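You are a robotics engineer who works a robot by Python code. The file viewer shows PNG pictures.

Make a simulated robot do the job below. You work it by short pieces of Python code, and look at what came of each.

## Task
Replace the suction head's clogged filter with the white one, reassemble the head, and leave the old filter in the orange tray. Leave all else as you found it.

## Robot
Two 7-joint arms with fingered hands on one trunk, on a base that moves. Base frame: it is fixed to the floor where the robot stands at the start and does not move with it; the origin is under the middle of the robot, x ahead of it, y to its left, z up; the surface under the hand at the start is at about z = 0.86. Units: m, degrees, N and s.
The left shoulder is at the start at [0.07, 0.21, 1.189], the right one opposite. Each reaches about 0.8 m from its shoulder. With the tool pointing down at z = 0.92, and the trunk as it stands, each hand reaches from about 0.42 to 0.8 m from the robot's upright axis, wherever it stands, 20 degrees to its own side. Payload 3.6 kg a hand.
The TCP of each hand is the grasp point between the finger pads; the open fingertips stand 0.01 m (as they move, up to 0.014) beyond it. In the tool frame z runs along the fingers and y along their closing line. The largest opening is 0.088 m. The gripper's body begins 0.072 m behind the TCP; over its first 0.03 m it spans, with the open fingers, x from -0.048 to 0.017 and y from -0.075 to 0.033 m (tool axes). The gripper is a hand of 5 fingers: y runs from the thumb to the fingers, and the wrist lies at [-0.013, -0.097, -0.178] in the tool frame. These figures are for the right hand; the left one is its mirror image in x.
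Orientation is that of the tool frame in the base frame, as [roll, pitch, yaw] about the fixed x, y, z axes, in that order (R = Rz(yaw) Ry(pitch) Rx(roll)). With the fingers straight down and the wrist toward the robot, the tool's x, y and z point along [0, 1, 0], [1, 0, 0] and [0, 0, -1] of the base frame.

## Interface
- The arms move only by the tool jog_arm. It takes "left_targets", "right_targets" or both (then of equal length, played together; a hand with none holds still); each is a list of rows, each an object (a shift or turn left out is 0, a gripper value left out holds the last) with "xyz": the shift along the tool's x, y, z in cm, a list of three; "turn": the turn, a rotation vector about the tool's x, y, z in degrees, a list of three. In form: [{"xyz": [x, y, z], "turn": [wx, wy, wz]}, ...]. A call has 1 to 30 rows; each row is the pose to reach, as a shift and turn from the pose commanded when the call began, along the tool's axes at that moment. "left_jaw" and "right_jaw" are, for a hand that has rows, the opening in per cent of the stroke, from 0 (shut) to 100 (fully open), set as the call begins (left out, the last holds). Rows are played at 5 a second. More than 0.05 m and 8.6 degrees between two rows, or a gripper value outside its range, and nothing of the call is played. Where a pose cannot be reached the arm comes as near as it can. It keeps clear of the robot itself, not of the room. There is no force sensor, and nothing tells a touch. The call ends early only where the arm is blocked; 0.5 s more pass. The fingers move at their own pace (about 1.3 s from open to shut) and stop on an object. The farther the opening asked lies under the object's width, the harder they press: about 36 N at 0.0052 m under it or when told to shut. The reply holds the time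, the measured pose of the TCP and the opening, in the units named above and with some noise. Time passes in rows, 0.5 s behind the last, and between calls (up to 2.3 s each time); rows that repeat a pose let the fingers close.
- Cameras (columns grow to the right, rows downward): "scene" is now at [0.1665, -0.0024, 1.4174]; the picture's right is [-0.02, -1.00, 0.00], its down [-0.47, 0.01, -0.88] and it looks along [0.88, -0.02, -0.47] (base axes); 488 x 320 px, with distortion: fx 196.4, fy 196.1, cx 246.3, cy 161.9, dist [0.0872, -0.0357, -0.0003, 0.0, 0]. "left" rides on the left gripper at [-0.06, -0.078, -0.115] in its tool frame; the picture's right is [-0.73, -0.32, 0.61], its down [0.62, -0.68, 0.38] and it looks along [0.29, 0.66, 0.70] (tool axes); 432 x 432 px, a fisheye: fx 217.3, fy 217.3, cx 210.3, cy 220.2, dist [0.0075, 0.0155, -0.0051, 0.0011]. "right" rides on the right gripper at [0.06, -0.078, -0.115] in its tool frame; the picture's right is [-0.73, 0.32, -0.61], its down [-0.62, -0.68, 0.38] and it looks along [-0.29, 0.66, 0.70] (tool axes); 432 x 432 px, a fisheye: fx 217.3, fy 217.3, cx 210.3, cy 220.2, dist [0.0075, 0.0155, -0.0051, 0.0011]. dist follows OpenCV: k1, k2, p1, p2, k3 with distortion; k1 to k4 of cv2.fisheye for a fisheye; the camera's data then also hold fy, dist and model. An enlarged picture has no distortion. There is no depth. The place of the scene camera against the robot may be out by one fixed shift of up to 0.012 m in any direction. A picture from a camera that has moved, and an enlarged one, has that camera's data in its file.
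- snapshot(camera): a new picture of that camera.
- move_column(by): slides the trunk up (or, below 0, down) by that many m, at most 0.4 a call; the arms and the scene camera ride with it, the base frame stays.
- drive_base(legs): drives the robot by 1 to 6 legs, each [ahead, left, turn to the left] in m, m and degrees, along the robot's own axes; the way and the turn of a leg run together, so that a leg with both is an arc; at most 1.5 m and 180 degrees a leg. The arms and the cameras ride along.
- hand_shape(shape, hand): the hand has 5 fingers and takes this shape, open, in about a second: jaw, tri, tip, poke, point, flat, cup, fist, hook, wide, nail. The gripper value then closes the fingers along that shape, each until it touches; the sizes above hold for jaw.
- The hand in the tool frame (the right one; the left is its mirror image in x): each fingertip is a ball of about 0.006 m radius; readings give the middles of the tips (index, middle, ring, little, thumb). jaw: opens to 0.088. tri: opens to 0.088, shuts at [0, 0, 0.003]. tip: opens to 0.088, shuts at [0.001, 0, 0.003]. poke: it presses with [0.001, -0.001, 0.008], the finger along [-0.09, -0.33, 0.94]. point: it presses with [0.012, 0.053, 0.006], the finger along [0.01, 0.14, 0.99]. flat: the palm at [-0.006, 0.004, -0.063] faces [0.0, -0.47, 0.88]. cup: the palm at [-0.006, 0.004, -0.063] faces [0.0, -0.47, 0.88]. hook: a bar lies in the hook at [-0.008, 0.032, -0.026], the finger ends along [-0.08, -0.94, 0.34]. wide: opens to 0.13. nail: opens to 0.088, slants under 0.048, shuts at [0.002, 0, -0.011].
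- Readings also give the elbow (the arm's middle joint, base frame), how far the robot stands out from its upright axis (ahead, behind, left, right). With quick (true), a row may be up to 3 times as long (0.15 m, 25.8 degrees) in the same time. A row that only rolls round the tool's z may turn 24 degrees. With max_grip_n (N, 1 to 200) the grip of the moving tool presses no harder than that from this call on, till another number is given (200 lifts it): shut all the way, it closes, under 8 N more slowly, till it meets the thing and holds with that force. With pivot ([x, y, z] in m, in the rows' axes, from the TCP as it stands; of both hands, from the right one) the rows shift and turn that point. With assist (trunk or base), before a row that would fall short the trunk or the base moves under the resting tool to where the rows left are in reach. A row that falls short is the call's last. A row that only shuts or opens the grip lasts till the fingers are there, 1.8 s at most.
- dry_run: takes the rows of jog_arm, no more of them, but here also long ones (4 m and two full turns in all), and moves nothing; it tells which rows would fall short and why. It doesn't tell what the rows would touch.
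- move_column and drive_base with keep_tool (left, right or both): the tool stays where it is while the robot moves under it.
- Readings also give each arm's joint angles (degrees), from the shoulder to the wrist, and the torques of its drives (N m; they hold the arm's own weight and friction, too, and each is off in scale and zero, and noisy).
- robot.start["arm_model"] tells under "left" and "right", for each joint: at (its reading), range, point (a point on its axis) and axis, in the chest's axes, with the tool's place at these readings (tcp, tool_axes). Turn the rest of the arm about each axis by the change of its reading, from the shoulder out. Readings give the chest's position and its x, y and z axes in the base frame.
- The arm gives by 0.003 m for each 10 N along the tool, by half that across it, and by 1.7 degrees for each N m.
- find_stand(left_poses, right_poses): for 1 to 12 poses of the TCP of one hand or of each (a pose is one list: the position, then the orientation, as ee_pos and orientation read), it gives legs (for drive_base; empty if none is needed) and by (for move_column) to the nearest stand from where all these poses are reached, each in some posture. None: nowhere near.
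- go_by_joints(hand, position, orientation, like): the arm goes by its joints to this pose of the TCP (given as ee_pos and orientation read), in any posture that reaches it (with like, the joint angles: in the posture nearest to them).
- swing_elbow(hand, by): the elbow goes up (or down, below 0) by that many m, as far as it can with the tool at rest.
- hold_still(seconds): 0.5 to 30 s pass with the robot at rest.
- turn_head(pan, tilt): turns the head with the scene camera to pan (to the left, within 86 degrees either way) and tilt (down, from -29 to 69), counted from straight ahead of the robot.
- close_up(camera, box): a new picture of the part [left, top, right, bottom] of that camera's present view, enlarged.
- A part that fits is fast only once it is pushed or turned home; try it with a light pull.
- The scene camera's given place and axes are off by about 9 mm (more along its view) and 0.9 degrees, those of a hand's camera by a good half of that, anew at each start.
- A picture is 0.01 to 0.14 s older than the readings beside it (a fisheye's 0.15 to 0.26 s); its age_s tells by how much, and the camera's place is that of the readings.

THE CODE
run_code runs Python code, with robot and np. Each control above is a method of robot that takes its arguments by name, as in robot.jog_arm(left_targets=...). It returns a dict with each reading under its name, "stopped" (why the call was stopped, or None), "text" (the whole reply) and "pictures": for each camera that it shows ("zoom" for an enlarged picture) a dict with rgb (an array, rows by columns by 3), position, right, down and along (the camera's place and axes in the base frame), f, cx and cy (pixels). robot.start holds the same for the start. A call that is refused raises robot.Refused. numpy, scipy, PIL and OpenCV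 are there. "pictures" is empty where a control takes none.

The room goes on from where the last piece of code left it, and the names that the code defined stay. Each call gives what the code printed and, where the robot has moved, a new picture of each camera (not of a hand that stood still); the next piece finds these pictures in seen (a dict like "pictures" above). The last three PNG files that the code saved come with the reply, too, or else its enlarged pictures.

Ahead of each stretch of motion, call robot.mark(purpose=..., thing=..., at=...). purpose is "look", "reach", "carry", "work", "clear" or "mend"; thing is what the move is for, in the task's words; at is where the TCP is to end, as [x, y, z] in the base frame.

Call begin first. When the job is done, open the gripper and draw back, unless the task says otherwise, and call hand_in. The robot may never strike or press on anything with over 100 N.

Request:
begin()

```text
The code runs in /workdir/runs/start0.
time: 0.0
left_ee_pos: [0.432, 0.2669, 1.0583]
left_orientation: [-179.9, 0.0, 90.0]
left_width: 0.0877
left_shape: jaw
left_fingertips: [[-0.0054, 0.049, 0.0021], [0.0091, 0.0501, 0.0035], [0.0229, 0.0502, 0.0005], [0.0365, 0.0484, -0.0152], [-0.0004, -0.0502, 0.0016]]
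left_joint angles: [-17.0, 116.2, 18.4, 136.6, 71.1, -53.0, 69.5]
left_joint torques: [6.95, 6.57, 5.53, -2.12, -0.41, 0.2, -0.03]
left_elbow: [0.1367, 0.4817, 1.32]
right_ee_pos: [0.5215, -0.1885, 1.075]
right_orientation: [-179.8, 0.0, 90.0]
right_width: 0.0877
right_shape: jaw
right_fingertips: [[0.0046, 0.0489, 0.0025], [-0.0095, 0.0498, 0.0031], [-0.0231, 0.0491, 0.0003], [-0.036, 0.0471, -0.0158], [0.0001, -0.0491, 0.0006]]
right_joint angles: [95.3, 55.2, -84.0, 118.2, -115.6, 80.9, -115.8]
right_joint torques: [11.99, -0.3, 5.49, -0.69, -0.35, -0.16, -0.03]
right_elbow: [0.2699, -0.4439, 1.211]
trunk travel left (down, up): [-0.725, 0.215]
robot x, y, heading: [0.0042, 0.0009, -0.0]
stands out: [0.585, 0.267, 0.559, 0.51]
chest position: [0.0027, 0.0004, 1.1897]
chest axes: [[1.0, 0.0, -0.0023], [0.0, 1.0, -0.0002], [0.0023, 0.0002, 1.0]]
head pan, tilt: [-1.3, 27.6]
at 0 s; pictures: scene, right, left
```

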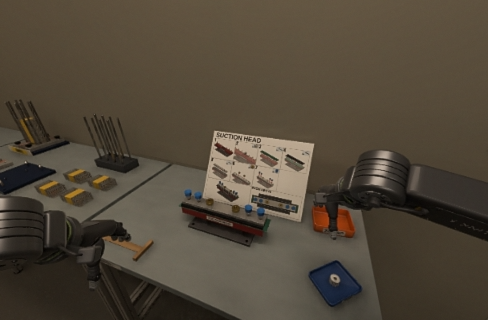

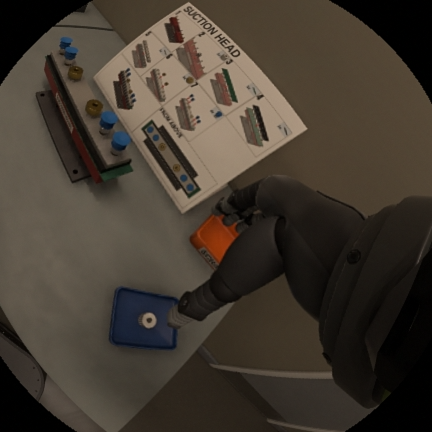

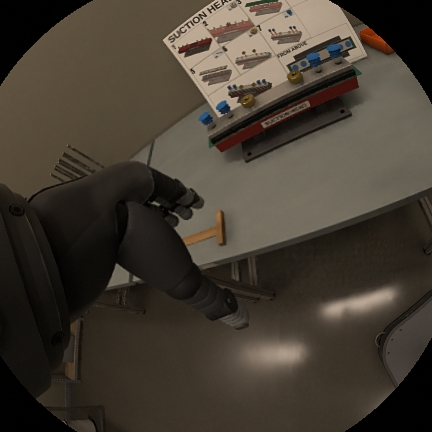

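```python
from PIL import Image
import cv2
print(robot.start.keys())
print(robot.start['arm_model'])
r=robot.close_up(camera='scene',box=[200,125,315,225])
print(r['text'])
z=r['pictures']['zoom']
print({k:(v if k!='rgb' else v.shape) for k,v in z.items()})
Image.fromarray(z['rgb']).save('a.png')
r=robot.close_up(camera='scene',box=[170,180,280,255])
Image.fromarray(r['pictures']['zoom']['rgb']).save('b.png')
r=robot.close_up(camera='right',box=[90,0,310,220])
Image.fromarray(r['pictures']['zoom']['rgb']).save('c.png')
```

```text
dict_keys(['stopped', 'text', 'time', 'left_ee_pos', 'left_orientation', 'left_width', 'left_shape', 'left_fingertips', 'left_joint angles', 'left_joint torques', 'left_elbow', 'right_ee_pos', 'right_orientation', 'right_width', 'right_shape', 'right_fingertips', 'right_joint angles', 'right_joint torques', 'right_elbow', 'trunk travel left (down, up)', 'robot x, y, heading', 'stands out', 'chest position', 'chest axes', 'head pan, tilt', 'pictures', 'arm_model'])
{'left': {'at': [-16.97, 116.24, 18.41, 136.62, 71.08, -53.01, 69.49], 'range': [[-66.0, 170.0], [-23.0, 147.0], [-147.0, 147.0], [2.0, 144.0], [-164.0, 164.0], [-81.0, 81.0], [-172.0, 172.0]], 'point': [[0.0673, 0.1421, 0.0003], [0.0673, 0.21, 0.0004], [0.0791, 0.2925, 0.0393], [0.1354, 0.481, 0.1302], [0.2136, 0.4263, 0.1096], [0.3298, 0.2782, 0.0482], [0.3631, 0.2783, 0.0044]], 'axis': [[0.0, -1.0, -0.0002], [0.9571, 0.0001, -0.2896], [-0.1281, -0.8968, -0.4235], [0.0559, 0.4198, -0.9059], [-0.587, 0.7478, 0.3103], [-0.7459, -0.3505, -0.5663], [-0.6046, -0.0005, 0.7966]], 'slides': [False, False, False, False, False, False, False], 'tcp': [0.4273, 0.2657, -0.1293], 'tool_axes': [[-0.0004, 1.0, 0.0003], [1.0, 0.0004, 0.0034], [0.0034, 0.0003, -1.0]]}, 'right': {'at': [95.28, 55.16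, -84.0, 118.23, -115.58, 80.9, -115.81], 'range': [[-66.0, 170.0], [-23.0, 147.0], [-147.0, 147.0], [2.0, 144.0], [-164.0, 164.0], [-81.0, 81.0], [-172.0, 172.0]], 'point': [[0.0673, -0.1427, 0.0003], [0.0673, -0.2106, 0.0002], [0.1196, -0.2861, 0.0052], [0.2651, -0.4458, 0.022], [0.3316, -0.3762, 0.0384], [0.4184, -0.2002, 0.065], [0.4516, -0.2002, 0.0212]], 'axis': [[0.0, -1.0, -0.0002], [0.0943, 0.0002, -0.9955], [0.5688, -0.8207, 0.0537], [-0.1792, -0.06, 0.982], [0.4381, 0.8888, 0.1343], [-0.7171, 0.4357, -0.544], [0.6045, 0.0003, -0.7966]], 'slides': [False, False, False, False, False, False, False], 'tcp': [0.5158, -0.1875, -0.1125], 'tool_axes': [[0.0001, 1.0, 0.0004], [1.0, -0.0001, 0.0034], [0.0034, 0.0004, -1.0]]}}
3.23 times; it has an f, cx and cy of its own
{'position': array([ 0.1665, -0.0024,  1.4174]), 'right': array([-2.350e-02, -9.997e-01,  3.000e-04]), 'down': array([-0.4659,  0.0107, -0.8848]), 'along': array([ 0.8845, -0.021 , -0.466 ]), 'f': 633.9, 'cx': 208.4, 'cy': 118.9, 'age_s': 0.042, 'rgb': (321, 488, 3)}
at 0 s; pictures: a.png, b.png, c.png
```

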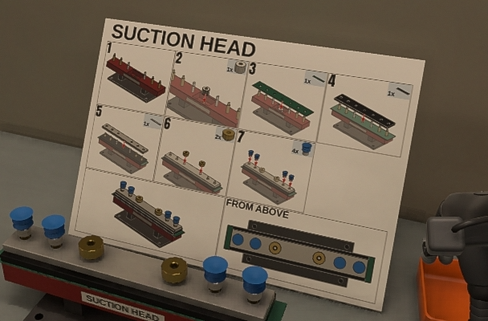

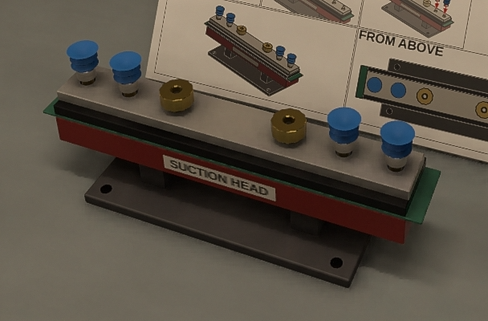

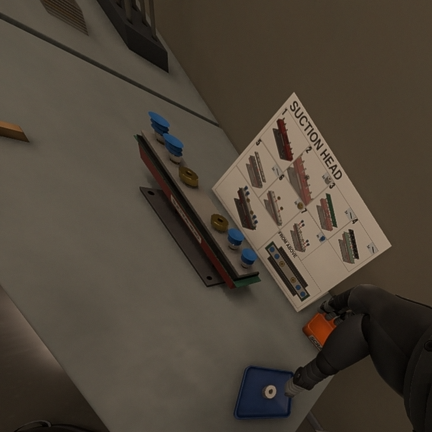

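```python
def zoom(cam,box,name,scale=2):
    r=robot.close_up(camera=cam,box=box)
    z=r['pictures']['zoom']
    im=Image.fromarray(z['rgb'])
    im=im.resize((im.width*scale,im.height*scale),Image.LANCZOS)
    im.save(name)
    return z
zoom('scene',[208,134,262,170],'a.png')
zoom('scene',[254,140,310,177],'b.png')
zoom('scene',[205,160,285,205],'c.png')
```

```text
at 0 s; pictures: a.png, b.png, c.png
```

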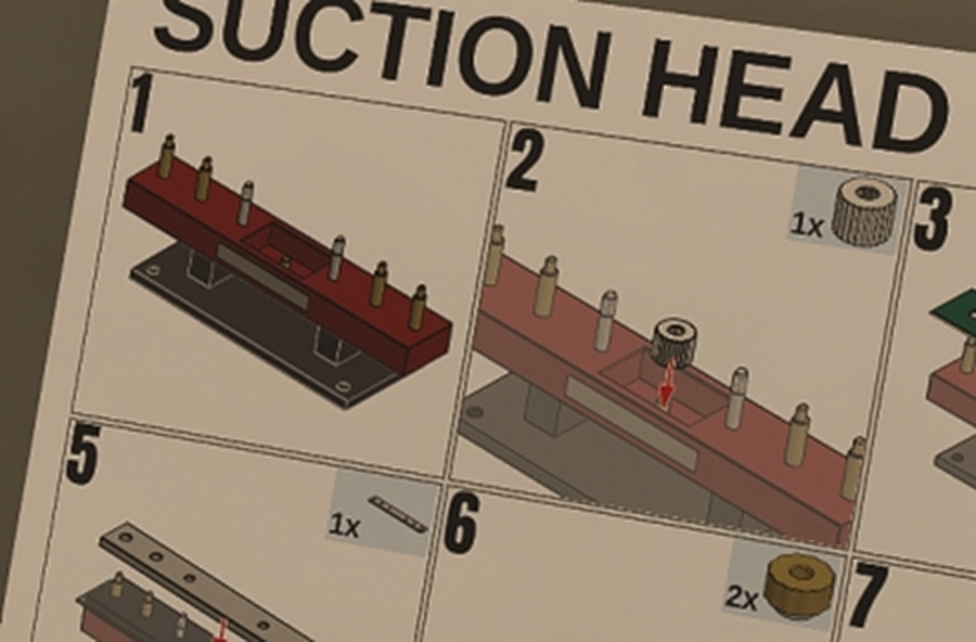

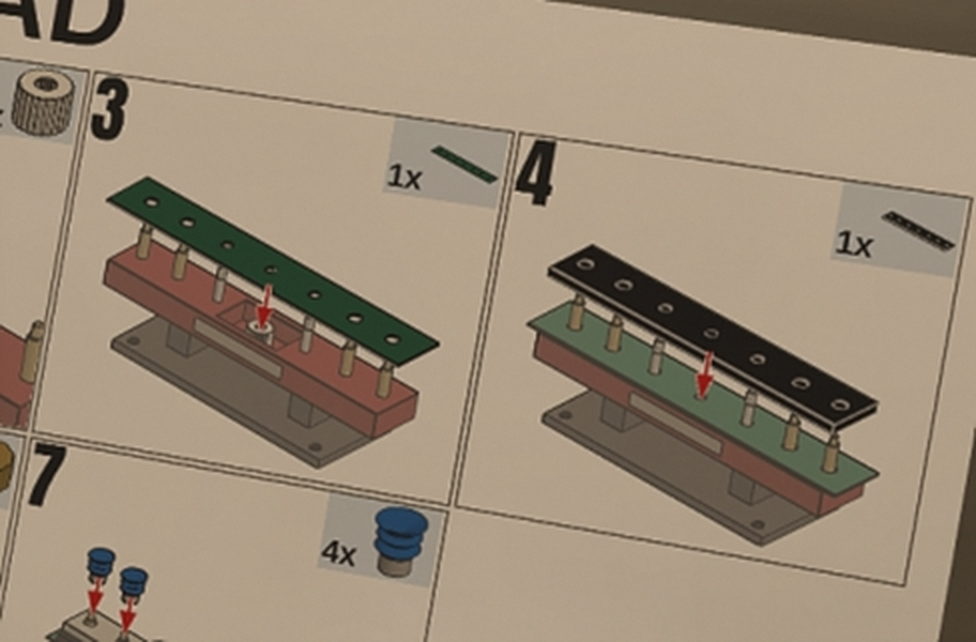

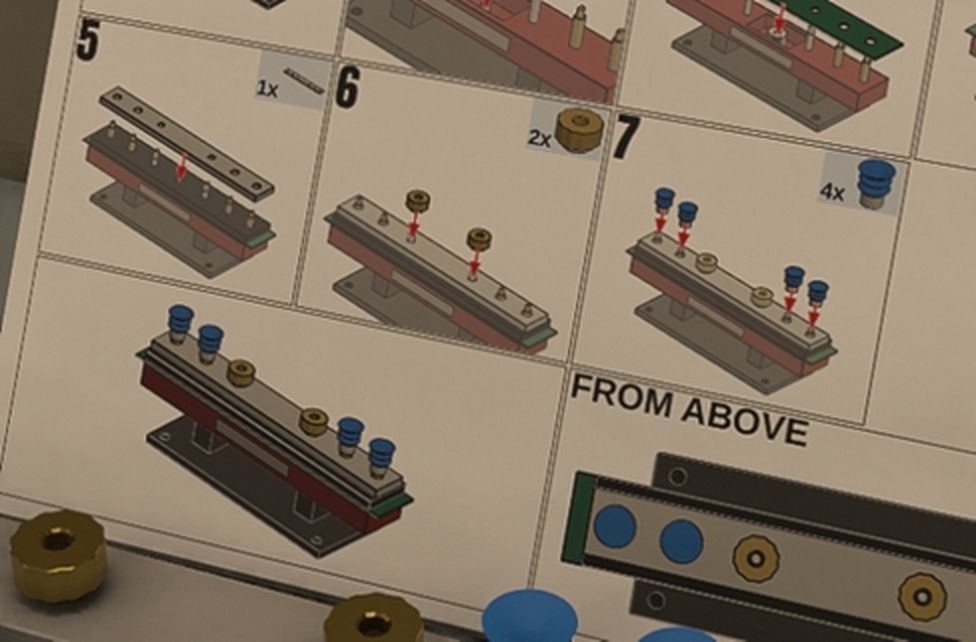

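```python
zL=zoom('scene',[176,184,232,222],'a.png')
zR=zoom('scene',[222,198,278,248],'b.png')
zT=zoom('scene',[285,190,385,315],'c.png')
```

```text
at 0 s; pictures: a.png, b.png, c.png
```

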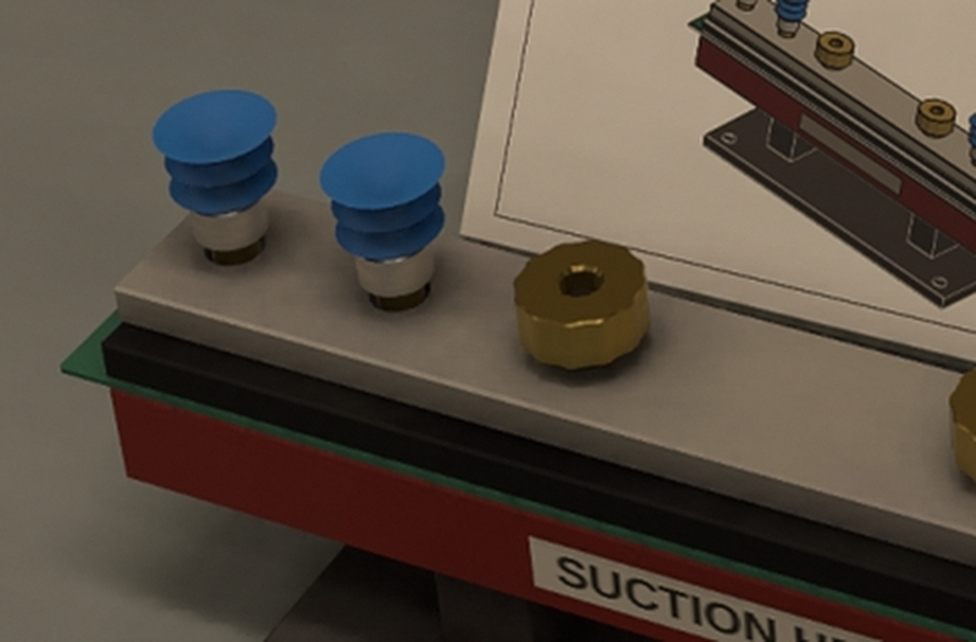

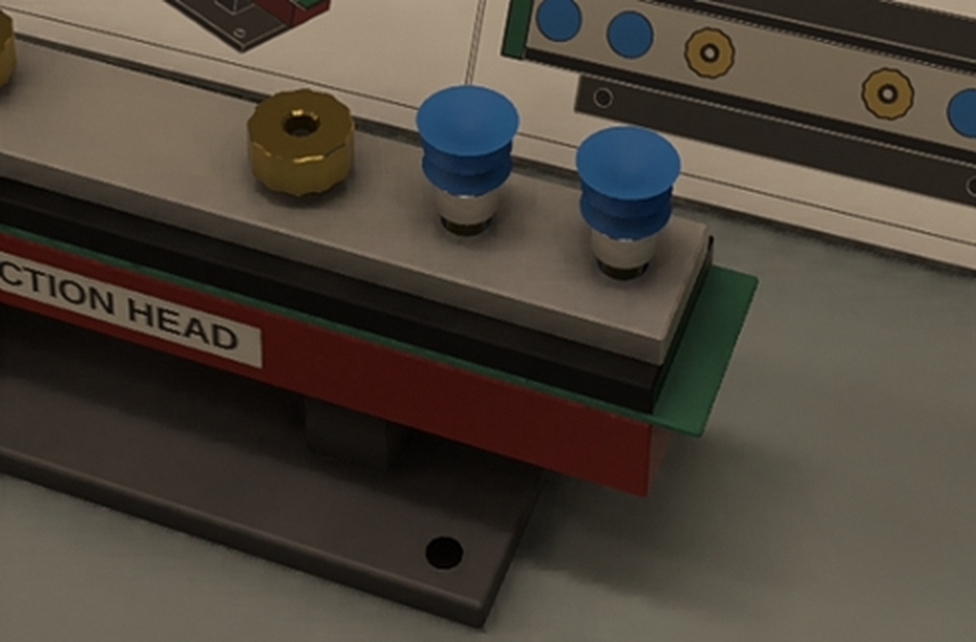

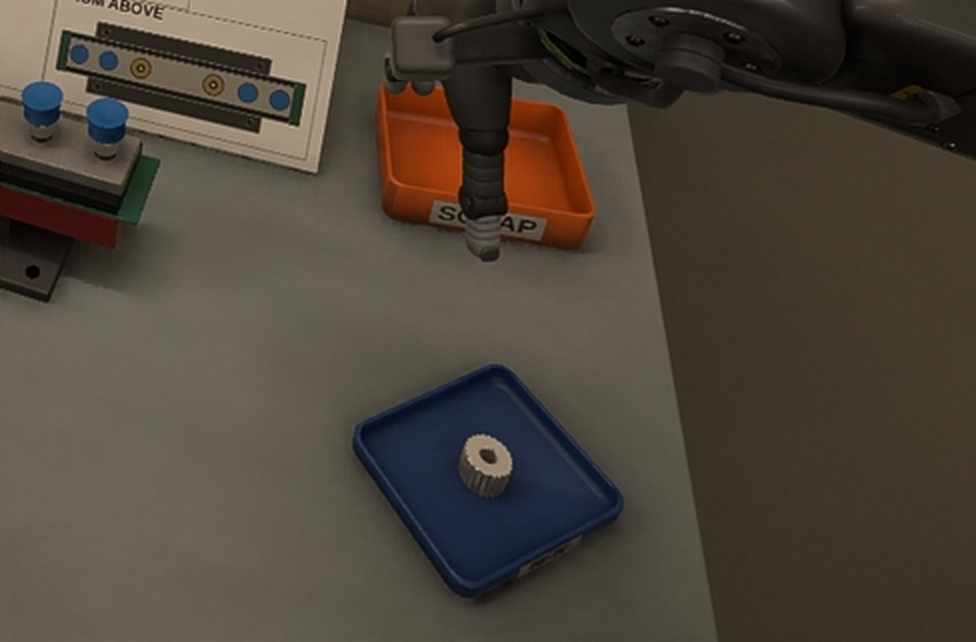

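```python
zRh=zoom('right',[40,25,160,195],'a.png')
zLh=zoom('left',[190,35,370,165],'b.png')
zRt=zoom('right',[100,275,190,360],'c.png')
for z in (zRh,zLh,zRt): print({k:(v if k!='rgb' else v.shape) for k,v in z.items()})
for k,z in robot.start['pictures'].items(): print(k,{k:(v if k!='rgb' else v.shape) for k,v in z.items()})
```

```text
{'position': array([ 0.4416, -0.1265,  1.189 ]), 'right': array([ 0.3228, -0.7264,  0.6067]), 'down': array([-0.6807, -0.6236, -0.3846]), 'along': array([ 0.6576, -0.2887, -0.6958]), 'f': 213.2, 'cx': 457.0, 'cy': 457.0, 'age_s': 0.225, 'rgb': (432, 432, 3)}
{'position': array([0.3545, 0.204 , 1.1725]), 'right': array([-0.3244, -0.7266, -0.6057]), 'down': array([-0.6821,  0.6233, -0.3824]), 'along': array([ 0.6554,  0.2891, -0.6978]), 'f': 308.6, 'cx': 37.8, 'cy': 484.4, 'age_s': 0.211, 'rgb': (432, 432, 3)}
{'position': array([ 0.4416, -0.1265,  1.189 ]), 'right': array([ 0.3228, -0.7264,  0.6067]), 'down': array([-0.6807, -0.6236, -0.3846]), 'along': array([ 0.6576, -0.2887, -0.6958]), 'f': 760.6, 'cx': 499.9, 'cy': -196.5, 'age_s': 0.225, 'rgb': (432, 432, 3)}
scene {'position': array([ 0.1665, -0.0024,  1.4174]), 'right': array([-2.350e-02, -9.997e-01,  3.000e-04]), 'down': array([-0.4659,  0.0107, -0.8848]), 'along': array([ 0.8845, -0.021 , -0.466 ]), 'f': 196.4, 'cx': 246.3, 'cy': 161.9, 'fy': 196.1, 'dist': array([ 0.0872, -0.0357, -0.0003,  0.    ,  0.    ]), 'model': 'radial', 'age_s': 0.042, 'rgb': (320, 488, 3)}
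right {'position': array([ 0.4416, -0.1265,  1.189 ]), 'right': array([ 0.3228, -0.7264,  0.6067]), 'down': array([-0.6807, -0.6236, -0.3846]), 'along': array([ 0.6576, -0.2887, -0.6958]), 'f': 217.3, 'cx': 210.3, 'cy': 220.2, 'fy': 217.3, 'dist': array([ 0.0075,  0.0155, -0.0051,  0.0011]), 'model': 'fisheye', 'age_s': 0.225, 'rgb': (432, 432, 3)}
left {'position': array([0.3545, 0.204 , 1.1725]), 'right': array([-0.3244, -0.7266, -0.6057]), 'down': array([-0.6821,  0.6233, -0.3824]), 'along': array([ 0.6554,  0.2891, -0.6978]), 'f': 217.3, 'cx': 210.3, 'cy': 220.2, 'fy': 217.3, 'dist': array([ 0.0075,  0.0155, -0.0051,  0.0011]), 'model': 'fisheye', 'age_s': 0.211, 'rgb': (432, 432, 3)}
at 0 s; pictures: a.png, b.png, c.png
```

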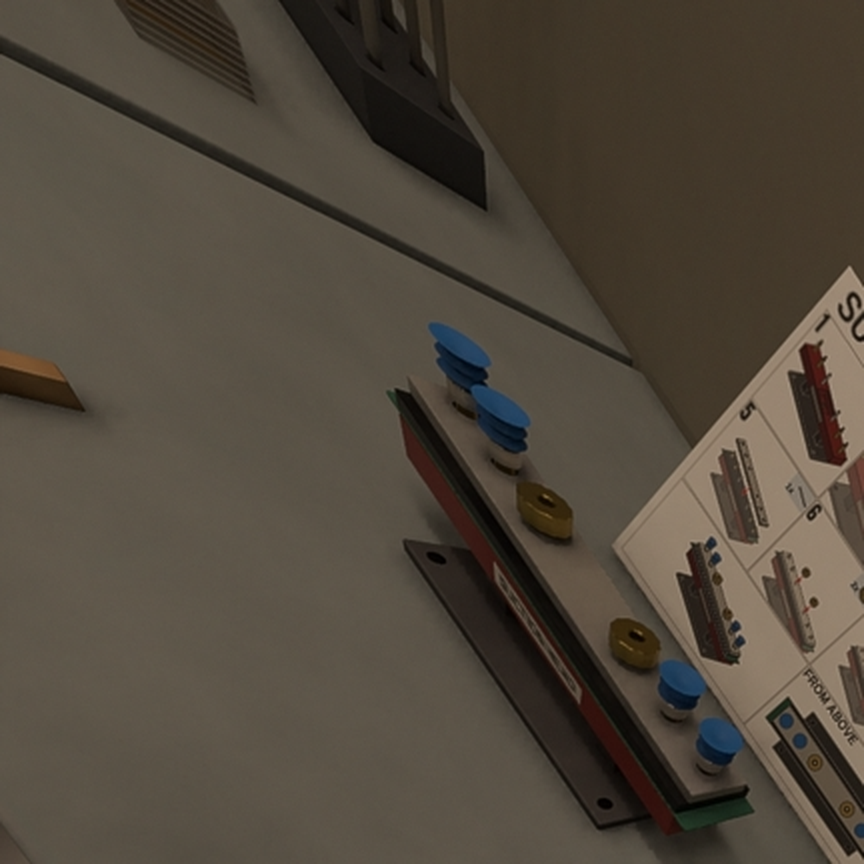

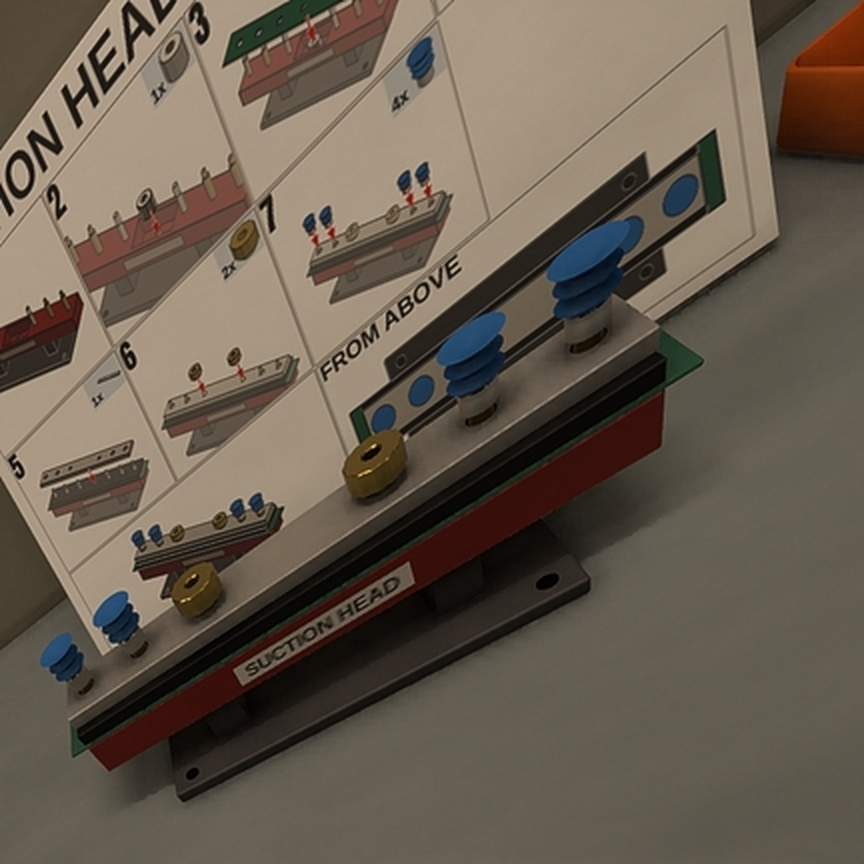

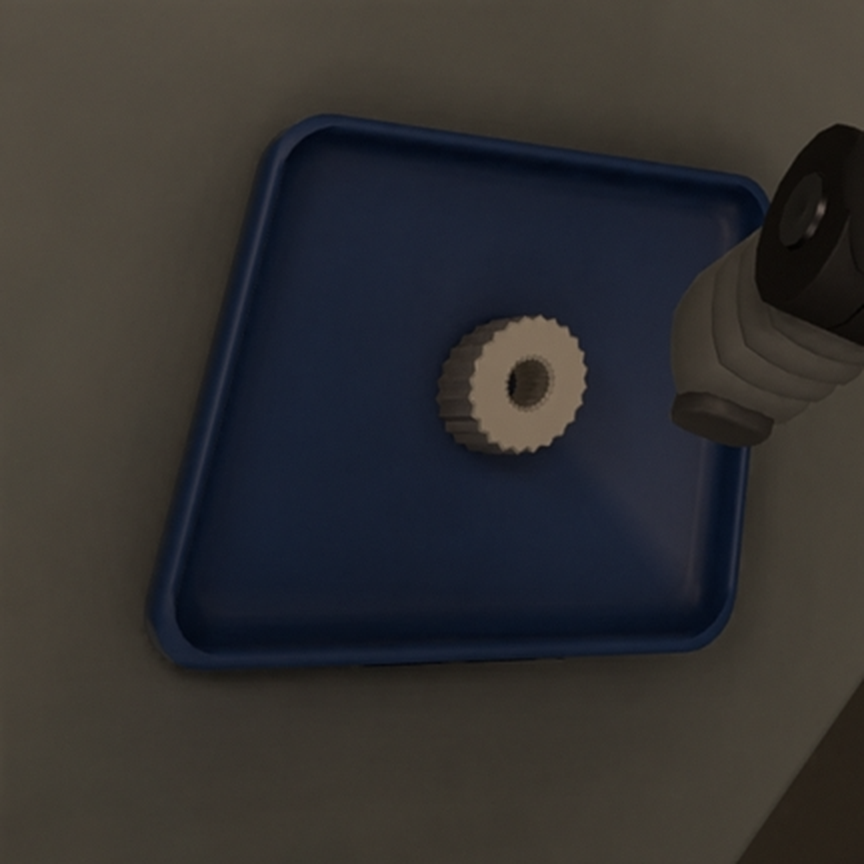

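```python
from scipy.spatial.transform import Rotation as Rot
np.set_printoptions(precision=4,suppress=True,linewidth=150)
def ray(z,u,v,s=2):
    u=(u+0.5)/s-0.5; v=(v+0.5)/s-0.5
    m=z.get('model')
    if m=='fisheye':
        K=np.array([[z['f'],0,z['cx']],[0,z['fy'],z['cy']],[0,0,1]])
        xd=(u-z['cx'])/z['f']; yd=(v-z['cy'])/z['fy']; td=np.hypot(xd,yd); k=z['dist']; t=td
        for i in range(20): t=td/(1+k[0]*t**2+k[1]*t**4+k[2]*t**6+k[3]*t**8)
        dc=np.array([np.sin(t)*xd/td,np.sin(t)*yd/td,np.cos(t)])
    elif m=='radial':
        K=np.array([[z['f'],0,z['cx']],[0,z['fy'],z['cy']],[0,0,1]])
        p=cv2.undistortPoints(np.array([[[u,v]]],float),K,z['dist'])[0,0]; dc=np.array([p[0],p[1],1])
    else:
        dc=np.array([(u-z['cx'])/z['f'],(v-z['cy'])/z['f'],1])
    d=dc[0]*z['right']+dc[1]*z['down']+dc[2]*z['along']
    return np.array(z['position']),d/np.linalg.norm(d)
def proj(z,P,s=2):
    P=np.atleast_2d(P)-z['position']
    c=np.stack([P@z['right'],P@z['down'],P@z['along']],1)
    m=z.get('model')
    if m=='fisheye':
        rr=np.hypot(c[:,0],c[:,1]); t=np.arctan2(rr,c[:,2]); k=z['dist']; td=t*(1+k[0]*t**2+k[1]*t**4+k[2]*t**6+k[3]*t**8)
        uv=np.stack([z['f']*td*c[:,0]/rr+z['cx'],z['fy']*td*c[:,1]/rr+z['cy']],1)
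    elif m=='radial':
        K=np.array([[z['f'],0,z['cx']],[0,z['fy'],z['cy']],[0,0,1]])
        uv=cv2.projectPoints(c,np.zeros(3),np.zeros(3),K,z['dist'])[0][:,0]
    else:
        uv=np.stack([z['f']*c[:,0]/c[:,2]+z['cx'],z['f']*c[:,1]/c[:,2]+z['cy']],1)
    return (uv+0.5)*s-0.5
def tri(rays):
    A=np.zeros((3,3));b=np.zeros(3)
    for o,d in rays:
        M=np.eye(3)-np.outer(d,d);A+=M;b+=M@o
    p=np.linalg.solve(A,b)
    return p,[round(1000*np.linalg.norm((np.eye(3)-np.outer(d,d))@(p-o)),1) for o,d in rays]
def onz(z,u,v,h,s=2):
    o,d=ray(z,u,v,s); return o+d*(h-o[2])/d[2]
obs={
'cup1':[(zL,215,126),(zRh,460,344),(zLh,58,648)],
'cup2':[(zL,383,170),(zRh,500,407),(zLh,111,607)],
'nut1':[(zL,581,280),(zRh,546,500),(zLh,195,581)],
'nut2':[(zR,301,122),(zRh,636,636),(zLh,374,453)],
'cup3':[(zR,468,120),(zRh,682,679),(zLh,471,338)],
'cup4':[(zR,628,162),(zRh,719,737),(zLh,588,250)],
'greyFL':[(zL,116,290),(zRh,409,377),(zLh,69,716)],
'greyFR':[(zR,664,340),(zRh,696,796),(zLh,660,325)],
'greenFL':[(zL,62,369),(zRh,387,391),(zLh,72,755)],
'greenFR':[(zR,701,433),(zRh,681,828),(zLh,703,362)],
'baseholeR':[(zR,444,552),(zRh,605,803),(zLh,547,581)],
'redFRbot':[(zR,646,496),(zRh,668,834),(zLh,662,446)],
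'baseFRbot':[(zR,483,628),(zRh,599,830),(zLh,590,591)],
}
for k,o in obs.items():
    print(k,*tri([ray(*a) for a in o]),'| hands only',*tri([ray(*a) for a in o[1:]]))
print('filter',tri([ray(zT,487,456),ray(zRt,530,383)]))
S=robot.start['pictures']['scene']
for n,(u,v) in dict(edge1=(105,262),edge2=(235,320),edgeR=(381,320),edgeR2=(362,212),cardL=(202,199),cardR=(301,222),T1=(153,241),T2=(134,261),T3=(105,240),seam1=(170,166),seam2=(80,227)).items():
    print(n,onz(S,u,v,0.86,1))
```

```text
cup1 [0.7463 0.1967 0.9887] [np.float64(6.6), np.float64(5.1), np.float64(2.1)] | hands only [0.7434 0.1983 0.9871] [np.float64(1.9), np.float64(1.9)]
cup2 [0.7311 0.1588 0.9881] [np.float64(6.7), np.float64(5.8), np.float64(2.4)] | hands only [0.7283 0.1609 0.9866] [np.float64(2.7), np.float64(2.7)]
nut1 [0.7143 0.1165 0.9721] [np.float64(6.5), np.float64(4.4), np.float64(2.6)] | hands only [0.7118 0.1187 0.9706] [np.float64(1.1), np.float64(1.1)]
nut2 [0.6774 0.0257 0.9716] [np.float64(6.5), np.float64(4.5), np.float64(2.7)] | hands only [0.6751 0.0286 0.9703] [np.float64(1.1), np.float64(1.1)]
cup3 [ 0.66   -0.0161  0.9874] [np.float64(6.4), np.float64(5.1), np.float64(2.7)] | hands only [ 0.6579 -0.0127  0.9863] [np.float64(2.0), np.float64(2.0)]
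cup4 [ 0.6433 -0.0538  0.988 ] [np.float64(6.7), np.float64(5.4), np.float64(2.8)] | hands only [ 0.6412 -0.0501  0.987 ] [np.float64(2.1), np.float64(2.1)]
greyFL [0.7339 0.2187 0.9561] [np.float64(5.6), np.float64(5.5), np.float64(2.2)] | hands only [0.7317 0.2202 0.9546] [np.float64(3.0), np.float64(3.0)]
greyFR [ 0.6215 -0.0624  0.9539] [np.float64(5.2), np.float64(3.5), np.float64(2.3)] | hands only [ 0.6202 -0.0592  0.9537] [np.float64(0.4), np.float64(0.4)]
greenFL [0.7327 0.234  0.9358] [np.float64(6.2), np.float64(4.6), np.float64(2.8)] | hands only [0.7309 0.2363 0.934 ] [np.float64(2.0), np.float64(2.0)]
greenFR [ 0.6077 -0.0685  0.9366] [np.float64(7.4), np.float64(4.9), np.float64(3.3)] | hands only [ 0.6061 -0.0639  0.9363] [np.float64(0.1), np.float64(0.1)]
baseholeR [ 0.6231 -0.0092  0.8794] [np.float64(5.7), np.float64(3.3), np.float64(2.9)] | hands only [ 0.6219 -0.0061  0.8787] [np.float64(0.1), np.float64(0.1)]
redFRbot [ 0.6147 -0.0585  0.9085] [np.float64(5.8), np.float64(3.7), np.float64(2.8)] | hands only [ 0.6135 -0.055   0.9083] [np.float64(0.8), np.float64(0.8)]
baseFRbot [ 0.6083 -0.0184  0.8694] [np.float64(5.9), np.float64(3.4), np.float64(3.1)] | hands only [ 0.6071 -0.0151  0.8688] [np.float64(0.4), np.float64(0.4)]
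filter (array([ 0.5001, -0.2419,  0.883 ]), [np.float64(6.9), np.float64(6.9)])
edge1 [0.5836 0.415  0.86  ]
edge2 [0.42   0.0182 0.86  ]
edgeR [ 0.4157 -0.3262  0.86  ]
edgeR2 [ 0.7804 -0.4828  0.86  ]
cardL [0.8737 0.1782 0.86  ]
cardR [ 0.7266 -0.2247  0.86  ]
T1 [0.6544 0.3028 0.86  ]
T2 [0.5827 0.3302 0.86  ]
T3 [0.6666 0.4646 0.86  ]
seam1 [1.1835 0.4152 0.86  ]
seam2 [0.7299 0.5884 0.86  ]
at 0 s; pictures: none, as the robot has not moved
```

```python
r=robot.snapshot(camera='right'); print(r['text']); print(r.keys())
st=robot.start
def Rof(o): return Rot.from_euler('xyz',o,degrees=True).as_matrix()
def tips(st,h):
    return np.array(st[h+'_ee_pos'])+np.array(st[h+'_fingertips'])@Rof(st[h+'_orientation']).T
from PIL import ImageDraw
def draw(z,pts,name,s=2,rad=None,col=(0,255,0),im=None):
    if im is None:
        im=Image.fromarray(z['rgb']); im=im.resize((im.width*s,im.height*s),Image.LANCZOS)
    d=ImageDraw.Draw(im)
    for P in np.atleast_2d(pts):
        u,v=proj(z,P,s)[0]
        d.line([u-4,v,u+4,v],fill=col);d.line([u,v-4,u,v+4],fill=col)
        if rad:
            dd=P-z['position'];dd/=np.linalg.norm(dd);a=np.cross(dd,[0.3,0.5,0.8]);a/=np.linalg.norm(a);b=np.cross(dd,a)
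            c=proj(z,[P+rad*(np.cos(t)*a+np.sin(t)*b) for t in np.linspace(0,2*np.pi,33)],s)
            d.line([tuple(x) for x in c],fill=col)
    if name: im.save(name)
    return im
z=robot.close_up(camera='right',box=[150,175,310,340])['pictures']['zoom']
draw(z,tips(st,'right'),'a.png',rad=0.006)
z=robot.close_up(camera='left',box=[120,170,280,340])['pictures']['zoom']
draw(z,tips(st,'left'),'b.png',rad=0.006)
z=robot.close_up(camera='scene',box=[310,180,370,245])['pictures']['zoom']
draw(z,tips(st,'right'),'c.png',rad=0.006)
```

```text
taken
dict_keys(['stopped', 'text', 'taken', 'pictures'])
at 0 s; pictures: a.png, b.png, c.png
```

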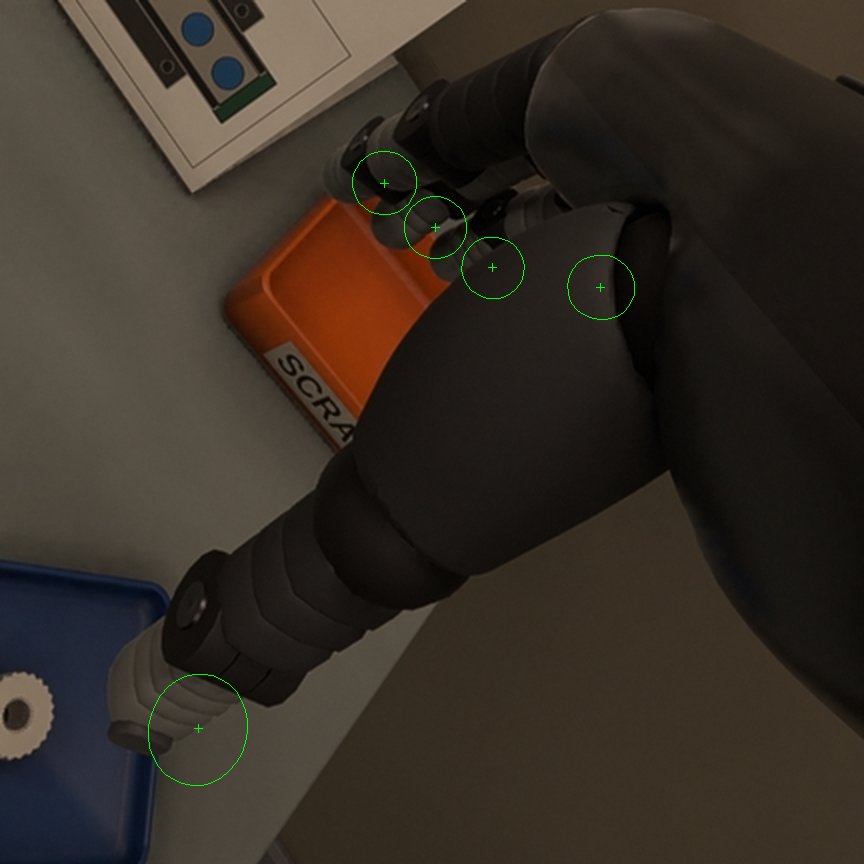

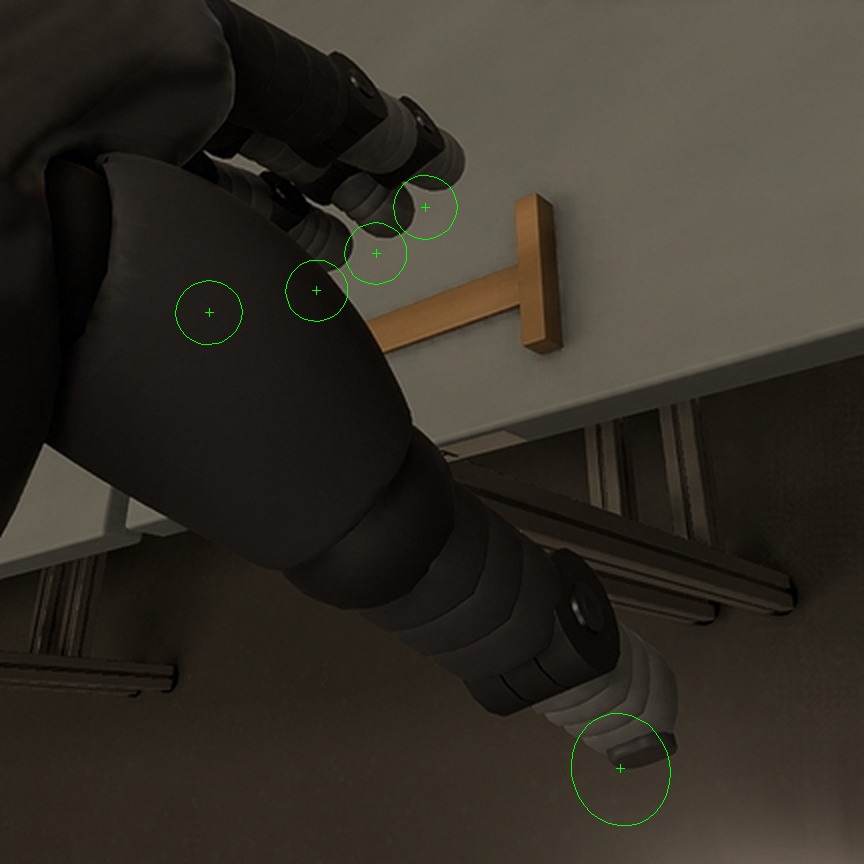

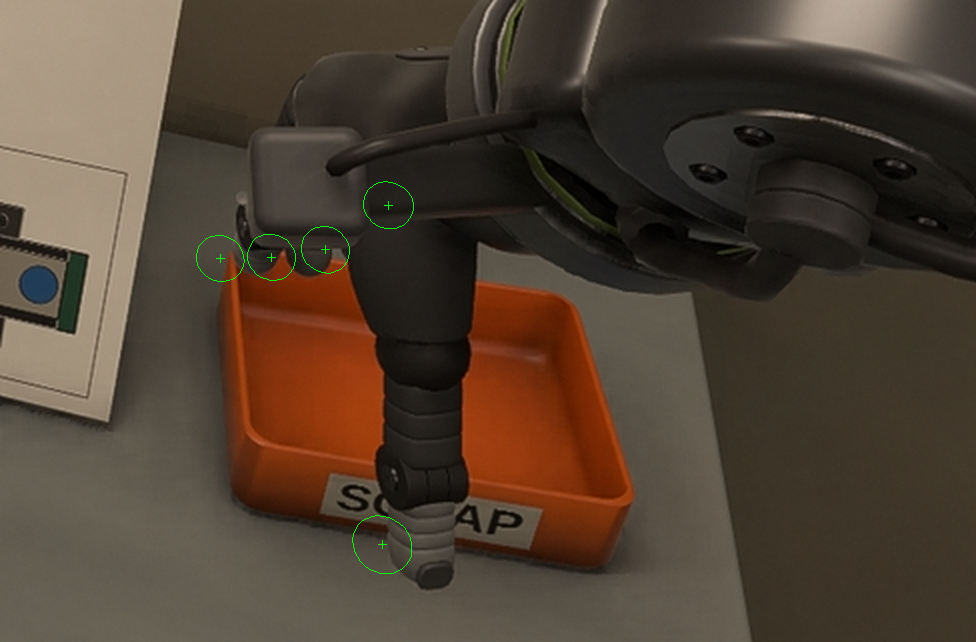

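```python
from scipy.spatial.transform import Slerp
cmd={h:(np.array(st[h+'_ee_pos']),Rof([180,0,90])) for h in ('left','right')}
def Rdown(yaw): return Rof([180,0,yaw])
def rows_for(h,poses):
    p0,R0=cmd[h]
    return [{'xyz':(100*R0.T@(np.array(p)-p0)).tolist(),'turn':Rot.from_matrix(R0.T@R).as_rotvec(degrees=True).tolist()} for p,R in poses]
def dry(h,poses):
    try:
        r=robot.dry_run(**{h+'_targets':rows_for(h,poses)}); return r['text']
    except robot.Refused as e: return 'REFUSED '+str(e)
C=np.array([0.6923,0.074,0]);A=np.array([0.381,0.9246,0]);N=np.array([0.9246,-0.381,0]);Z=np.array([0,0,1.])
def HP(a,n,z): return C+a*A+n*N+z*Z
for h,a,n,z,yaw in [('left',0.134,0,0.975,67.6),('left',0.134,0,1.04,67.6),('left',0,0,0.93,67.6),('left',0,-0.13,0.87,67.6),('left',0.15,-0.19,0.88,67.6),
   ('right',-0.134,0,0.975,67.6),('right',-0.134,0,0.975,90),('right',0,0,0.92,67.6),('right',0,0,0.92,110),('right',0,0,0.92,157.6),('right',-0.2,-0.1,0.88,90)]:
    print(h,a,n,z,yaw,dry(h,[(HP(a,n,z),Rdown(yaw))]))
```

```text
left 0.134 0 0.975 67.6 left hand would fall short: row 1 (row 1: joint 1, 2 at its end (1 is at the shoulder); short by 0.083 m and 5.0 degrees; another posture of the arm reaches the last pose; with assist the robot looks for a place from which the rows are in reach)
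left fingertips at the last pose, as now bent (base frame): [[0.786, 0.174, 0.973], [0.792, 0.186, 0.972], [0.797, 0.199, 0.975], [0.8, 0.212, 0.991], [0.696, 0.216, 0.974]]
left 0.134 0 1.04 67.6 left hand would fall short: row 1 (row 1: joint 1, 2 at its end (1 is at the shoulder); short by 0.066 m and 4.0 degrees; another posture of the arm reaches the last pose; with assist the robot looks for a place from which the rows are in reach)
left fingertips at the last pose, as now bent (base frame): [[0.786, 0.174, 1.038], [0.792, 0.186, 1.037], [0.797, 0.199, 1.04], [0.8, 0.212, 1.056], [0.696, 0.216, 1.039]]
left 0 0 0.93 67.6 left hand would fall short: row 1 (row 1: joint 1, 2 at its end (1 is at the shoulder); short by 0.12 m and 7.0 degrees; another posture of the arm reaches the last pose; with assist the robot looks for a place from which the rows are in reach)
left fingertips at the last pose, as now bent (base frame): [[0.735, 0.05, 0.928], [0.741, 0.063, 0.927], [0.746, 0.076, 0.93], [0.749, 0.088, 0.946], [0.645, 0.092, 0.929]]
left 0 -0.13 0.87 67.6 left hand would fall short: row 1 (row 1: joint 1, 2 at its end (1 is at the shoulder); short by 0.05 m and 4.0 degrees; another posture of the arm reaches the last pose; with assist the robot looks for a place from which the rows are in reach)
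left fingertips at the last pose, as now bent (base frame): [[0.614, 0.099, 0.868], [0.621, 0.112, 0.867], [0.626, 0.125, 0.87], [0.629, 0.138, 0.886], [0.525, 0.142, 0.869]]
left 0.15 -0.19 0.88 67.6 every row is in reach
left fingertips at the last pose, as now bent (base frame): [[0.616, 0.261, 0.878], [0.622, 0.274, 0.877], [0.628, 0.287, 0.88], [0.631, 0.299, 0.896], [0.527, 0.303, 0.879]]
right -0.134 0 0.975 67.6 every row is in reach
right fingertips at the last pose, as now bent (base frame): [[0.687, -0.063, 0.973], [0.682, -0.076, 0.972], [0.677, -0.089, 0.975], [0.67, -0.1, 0.991], [0.593, -0.03, 0.974]]
right -0.134 0 0.975 90 every row is in reach
right fingertips at the last pose, as now bent (base frame): [[0.688, -0.044, 0.973], [0.689, -0.058, 0.972], [0.689, -0.072, 0.975], [0.687, -0.085, 0.991], [0.589, -0.049, 0.974]]
right 0 0 0.92 67.6 right hand would fall short: row 1 (row 1: joint 2 at its end (1 is at the shoulder); short by 0.018 m and 1.0 degrees; no clear posture reaches the last pose from here; it does with the base 0.1 m ahead and 0.0 to the left; it does with the tool turned by [28.0, -11.0, 0.0] degrees about the base axes; with assist the robot looks for a place from which the rows are in reach)
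right fingertips at the last pose, as now bent (base frame): [[0.738, 0.061, 0.918], [0.733, 0.048, 0.917], [0.728, 0.035, 0.92], [0.721, 0.024, 0.936], [0.644, 0.094, 0.919]]
right 0 0 0.92 110 every row is in reach
right fingertips at the last pose, as now bent (base frame): [[0.735, 0.097, 0.918], [0.74, 0.084, 0.917], [0.745, 0.071, 0.92], [0.748, 0.058, 0.936], [0.643, 0.058, 0.919]]
right 0 0 0.92 157.6 right hand would fall short: row 1 (row 1: joint 7 at its end (1 is at the shoulder); short by 0.118 m and 23.0 degrees; no clear posture reaches the last pose from here; it does with the base 0.1 m ahead and 0.0 to the left; with assist the robot looks for a place from which the rows are in reach)
right fingertips at the last pose, as now bent (base frame): [[0.704, 0.122, 0.918], [0.718, 0.118, 0.917], [0.731, 0.113, 0.92], [0.742, 0.106, 0.936], [0.671, 0.029, 0.919]]
right -0.2 -0.1 0.88 90 every row is in reach
right fingertips at the last pose, as now bent (base frame): [[0.571, -0.067, 0.878], [0.572, -0.081, 0.877], [0.572, -0.095, 0.88], [0.57, -0.108, 0.896], [0.472, -0.072, 0.879]]
at 0 s; pictures: scene
```

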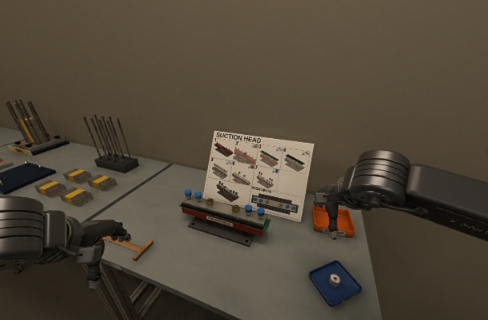

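```python
from scipy.optimize import least_squares
AM=robot.start['arm_model']
def fk(h,q,pts=False):
    m=AM[h]; R=np.eye(3); t=np.zeros(3); P=[]
    for i in range(7):
        ax=np.array(m['axis'][i]); ax/=np.linalg.norm(ax); pt=np.array(m['point'][i])
        P.append(R@pt+t)
        Ri=cv2.Rodrigues(ax*np.radians(q[i]-m['at'][i]))[0]
        t=R@(pt-Ri@pt)+t; R=R@Ri
    p=R@np.array(m['tcp'])+t; Rt=R@np.array(m['tool_axes']).T
    return (p,Rt,np.array(P)) if pts else (p,Rt)
def ik(h,p,R,chest,head=0,q0=None):
    Rc=Rot.from_euler('z',head,degrees=True).as_matrix()
    pl=Rc.T@(p-chest); Rl=Rc.T@R
    rg=np.array(AM[h]['range']); mid=rg.mean(1); half=(rg[:,1]-rg[:,0])/2
    if q0 is None: q0=np.array(AM['right']['at'])*( np.array([1,1,1,1,1,1,1]) if h=='right' else SG)
    def f(q):
        pp,RR=fk(h,q)
        return np.r_[(pp-pl)*1000,np.degrees(cv2.Rodrigues(RR@Rl.T)[0].ravel())*3,0.3*((q-mid)/half)**4]
    s=least_squares(f,np.clip(q0,rg[:,0]+1,rg[:,1]-1),bounds=(rg[:,0],rg[:,1]),max_nfev=60)
    return s.x,np.linalg.norm(s.fun[:6]),np.min(np.minimum(s.x-rg[:,0],rg[:,1]-s.x))
# find mirror signs
import itertools
qr=np.array(AM['right']['at']); pr,Rr=fk('right',qr); best=[]
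for sg in itertools.product([1,-1],repeat=4):
    SGt=np.array([1,1,sg[0],1,sg[1],sg[2],sg[3]])
    pl,Rl=fk('left',qr*SGt); best.append((np.linalg.norm(pl-pr*[1,-1,1])+np.linalg.norm(Rl[:,2]-Rr[:,2]*[1,-1,1]),tuple(SGt)))
best.sort(); print(best[:2]); SG=np.array(best[0][1])
tests=[('left',0.134,0,0.975,67.6),('left',0.134,0,1.04,67.6),('left',0,0,0.93,67.6),('left',0,0,1.05,67.6),('left',0,-0.13,0.87,67.6),('left',0.15,-0.19,0.88,67.6),
   ('right',-0.134,0,0.975,67.6),('right',-0.134,0,0.975,90),('right',0,0,0.92,67.6),('right',0,0,0.92,157.6),('right',-0.2,-0.1,0.88,90),('right',-0.365,-0.057,0.88,90),('right',-0.37,0.15,0.89,70)]
for chest,hd in [((0,0,1.19),0),((0.1,0,1.19),0),((0.1,0,1.27),0),((0.14,0.1,1.25),-10),((0.2,0.2,1.25),-22.4)]:
    print(chest,hd)
    for h,a,n,z,yaw in tests:
        q,e,mg=ik(h,HP(a,n,z),Rdown(yaw),np.array(chest),hd)
        print('  ',h,a,n,z,yaw,np.round(q),round(e,1),round(mg))
```

```text
[(np.float64(0.0008563665088988847), (np.int64(1), np.int64(1), np.int64(1), np.int64(1), np.int64(1), np.int64(1), np.int64(1))), (np.float64(0.7137742578876038), (np.int64(1), np.int64(1), np.int64(1), np.int64(1), np.int64(-1), np.int64(-1), np.int64(1)))]
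(0, 0, 1.19) 0
   left 0.134 0 0.975 67.6 [  90.   25. -102.   49.  -90.   42. -172.] 21.1 0
   left 0.134 0 1.04 67.6 [  95.   26.  -98.   50.  -90.   49. -172.] 22.1 0
   left 0 0 0.93 67.6 [  80.   19.  -88.   57. -110.   49. -159.] 0.0 13
   left 0 0 1.05 67.6 [  91.   19.  -84.   59. -105.   61. -160.] 0.0 12
   left 0 -0.13 0.87 67.6 [  72.   41.  -91.   95. -131.   49. -135.] 0.0 32
   left 0.15 -0.19 0.88 67.6 [  64.   60.  -79.   91. -111.   43. -166.] 0.0 6
   right -0.134 0 0.975 67.6 [  93.   14. -102.   73. -122.   77.  -91.] 0.0 4
   right -0.134 0 0.975 90 [  88.   21.  -94.   78. -124.   67. -114.] 0.0 14
   right 0 0 0.92 67.6 [  79.  -23.  -90.   14. -132.   62. -109.] 14.5 0
   right 0 0 0.92 157.6 [  92.    2. -121.   57.  -90.   22. -172.] 69.0 0
   right -0.2 -0.1 0.88 90 [  82.   32. -105.  107. -141.   69.  -90.] 0.0 12
   right -0.365 -0.057 0.88 90 [  72.   63.  -94.  117. -143.   59. -110.] 0.0 21
   right -0.37 0.15 0.89 70 [  74.   38.  -84.   59. -128.   54. -128.] 0.0 27
(0.1, 0, 1.19) 0
   left 0.134 0 0.975 67.6 [  86.   43.  -90.   80. -104.   51. -161.] 0.0 11
   left 0.134 0 1.04 67.6 [  96.   43.  -95.   81.  -96.   54. -162.] 0.0 10
   left 0 0 0.93 67.6 [  79.   34.  -89.   92. -125.   57. -135.] 0.0 24
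   left 0 0 1.05 67.6 [  86.   34.  -77.   94. -116.   71. -141.] 0.0 10
   left 0 -0.13 0.87 67.6 [  74.   51. -100.  119. -144.   55. -116.] 0.0 20
   left 0.15 -0.19 0.88 67.6 [  68.   75.  -91.  115. -124.   39. -149.] 0.0 23
   right -0.134 0 0.975 67.6 [ 103.   19. -113.  101. -117.   80.  -70.] 0.0 1
   right -0.134 0 0.975 90 [  93.   29. -101.  106. -127.   74.  -95.] 0.0 7
   right 0 0 0.92 67.6 [  90.   -6. -110.   64. -119.   76.  -78.] 0.0 5
   right 0 0 0.92 157.6 [  95.   10. -116.   76.  -90.   28. -172.] 30.3 0
   right -0.2 -0.1 0.88 90 [  88.   33. -117.  127. -146.   78.  -71.] 0.0 3
   right -0.365 -0.057 0.88 90 [  49.   74.  -78.  137. -153.   66. -105.] 0.0 7
   right -0.37 0.15 0.89 70 [  73.   57.  -89.   93. -135.   61. -110.] 0.0 20
(0.1, 0, 1.27) 0
   left 0.134 0 0.975 67.6 [  77.   41.  -91.   76. -109.   43. -160.] 0.0 12
   left 0.134 0 1.04 67.6 [  89.   43.  -98.   80. -101.   46. -159.] 0.0 13
   left 0 0 0.93 67.6 [  65.   31.  -83.   86. -135.   53. -138.] 0.0 28
   left 0 0 1.05 67.6 [  83.   34.  -88.   94. -121.   60. -136.] 0.0 21
   left 0 -0.13 0.87 67.6 [  62.   47.  -99.  110. -155.   49. -114.] 0.0 9
   left 0.15 -0.19 0.88 67.6 [  55.   69.  -88.  106. -135.   31. -144.] 0.0 28
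   right -0.134 0 0.975 67.6 [  92.   18. -114.   97. -128.   78.  -67.] 0.0 3
   right -0.134 0 0.975 90 [  84.   27. -104.  102. -137.   69.  -91.] 0.0 12
   right 0 0 0.92 67.6 [  76.   -8. -106.   55. -132.   74.  -80.] 0.0 7
   right 0 0 0.92 157.6 [  89.    5. -126.   68.  -90.   17. -172.] 30.6 0
   right -0.2 -0.1 0.88 90 [  82.   28. -125.  118. -156.   72.  -64.] 0.0 8
   right -0.365 -0.057 0.88 90 [   1.   56.  -33.  126. -164.   65. -126.] 1.8 0
   right -0.37 0.15 0.89 70 [  64.   52.  -90.   84. -143.   52. -105.] 0.0 21
(0.14, 0.1, 1.25) -10
   left 0.134 0 0.975 67.6 [  71.   51.  -83.  100. -128.   56. -135.] 0.0 25
   left 0.134 0 1.04 67.6 [  81.   53.  -84.  102. -120.   61. -137.] 0.0 20
   left 0 0 0.93 67.6 [  77.   34.  -99.  100. -140.   59. -109.] 0.0 22
   left 0 0 1.05 67.6 [  88.   36.  -91.  107. -125.   70. -115.] 0.0 11
   left 0 -0.13 0.87 67.6 [  78.   40. -120.  122. -161.   63.  -82.] 0.0 3
   left 0.15 -0.19 0.88 67.6 [  44.   76.  -83.  128. -159.   46. -114.] 0.0 5
   right -0.134 0 0.975 67.6 [  88.   27. -106.  107. -134.   80.  -78.] 0.0 1
   right -0.134 0 0.975 90 [  85.   34. -102.  110. -136.   66. -101.] 0.0 15
   right 0 0 0.92 67.6 [  83.   -0. -110.   77. -131.   74.  -76.] 0.0 7
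   right 0 0 0.92 157.6 [  97.    7. -132.   82.  -90.   12. -172.] 33.6 0
   right -0.2 -0.1 0.88 90 [  77.   42. -118.  126. -161.   68.  -82.] 0.0 3
   right -0.365 -0.057 0.88 90 [  51.   76.  -88.  124. -156.   45. -114.] 0.0 8
   right -0.37 0.15 0.89 70 [  66.   51.  -87.   79. -134.   47. -123.] 0.0 30
(0.2, 0.2, 1.25) -22.4
   left 0.134 0 0.975 67.6 [  78.   59.  -95.  119. -139.   65. -107.] 0.0 16
   left 0.134 0 1.04 67.6 [  90.   60.  -97.  122. -128.   69. -109.] 0.0 12
   left 0 0 0.93 67.6 [  80.   33. -105.  111. -144.   72.  -87.] 0.0 9
   left 0 0 1.05 67.6 [ 104.   34. -110.  117. -124.   72.  -88.] 0.0 9
   left 0 -0.13 0.87 67.6 [  81.   27. -128.  127. -159.   81.  -58.] 0.0 0
   left 0.15 -0.19 0.88 67.6 [ -31.   15.    5.  142. -164.   74. -172.] 15.2 0
   right -0.134 0 0.975 67.6 [  88.   32. -107.  113. -137.   73.  -86.] 0.0 8
   right -0.134 0 0.975 90 [  84.   39. -101.  113. -135.   59. -113.] 0.0 22
   right 0 0 0.92 67.6 [  85.    4. -113.   92. -135.   71.  -76.] 0.0 10
   right 0 0 0.92 157.6 [ 104.   -2. -147.   77. -164.  -23.  -96.] 4.3 0
   right -0.2 -0.1 0.88 90 [  54.   55.  -92.  127. -160.   59. -113.] 0.0 4
   right -0.365 -0.057 0.88 90 [  60.   75.  -93.  114. -137.   31. -141.] 0.0 27
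   right -0.37 0.15 0.89 70 [  66.   43.  -83.   66. -122.   41. -148.] 0.0 24
at 0 s; pictures: none, as the robot has not moved
```

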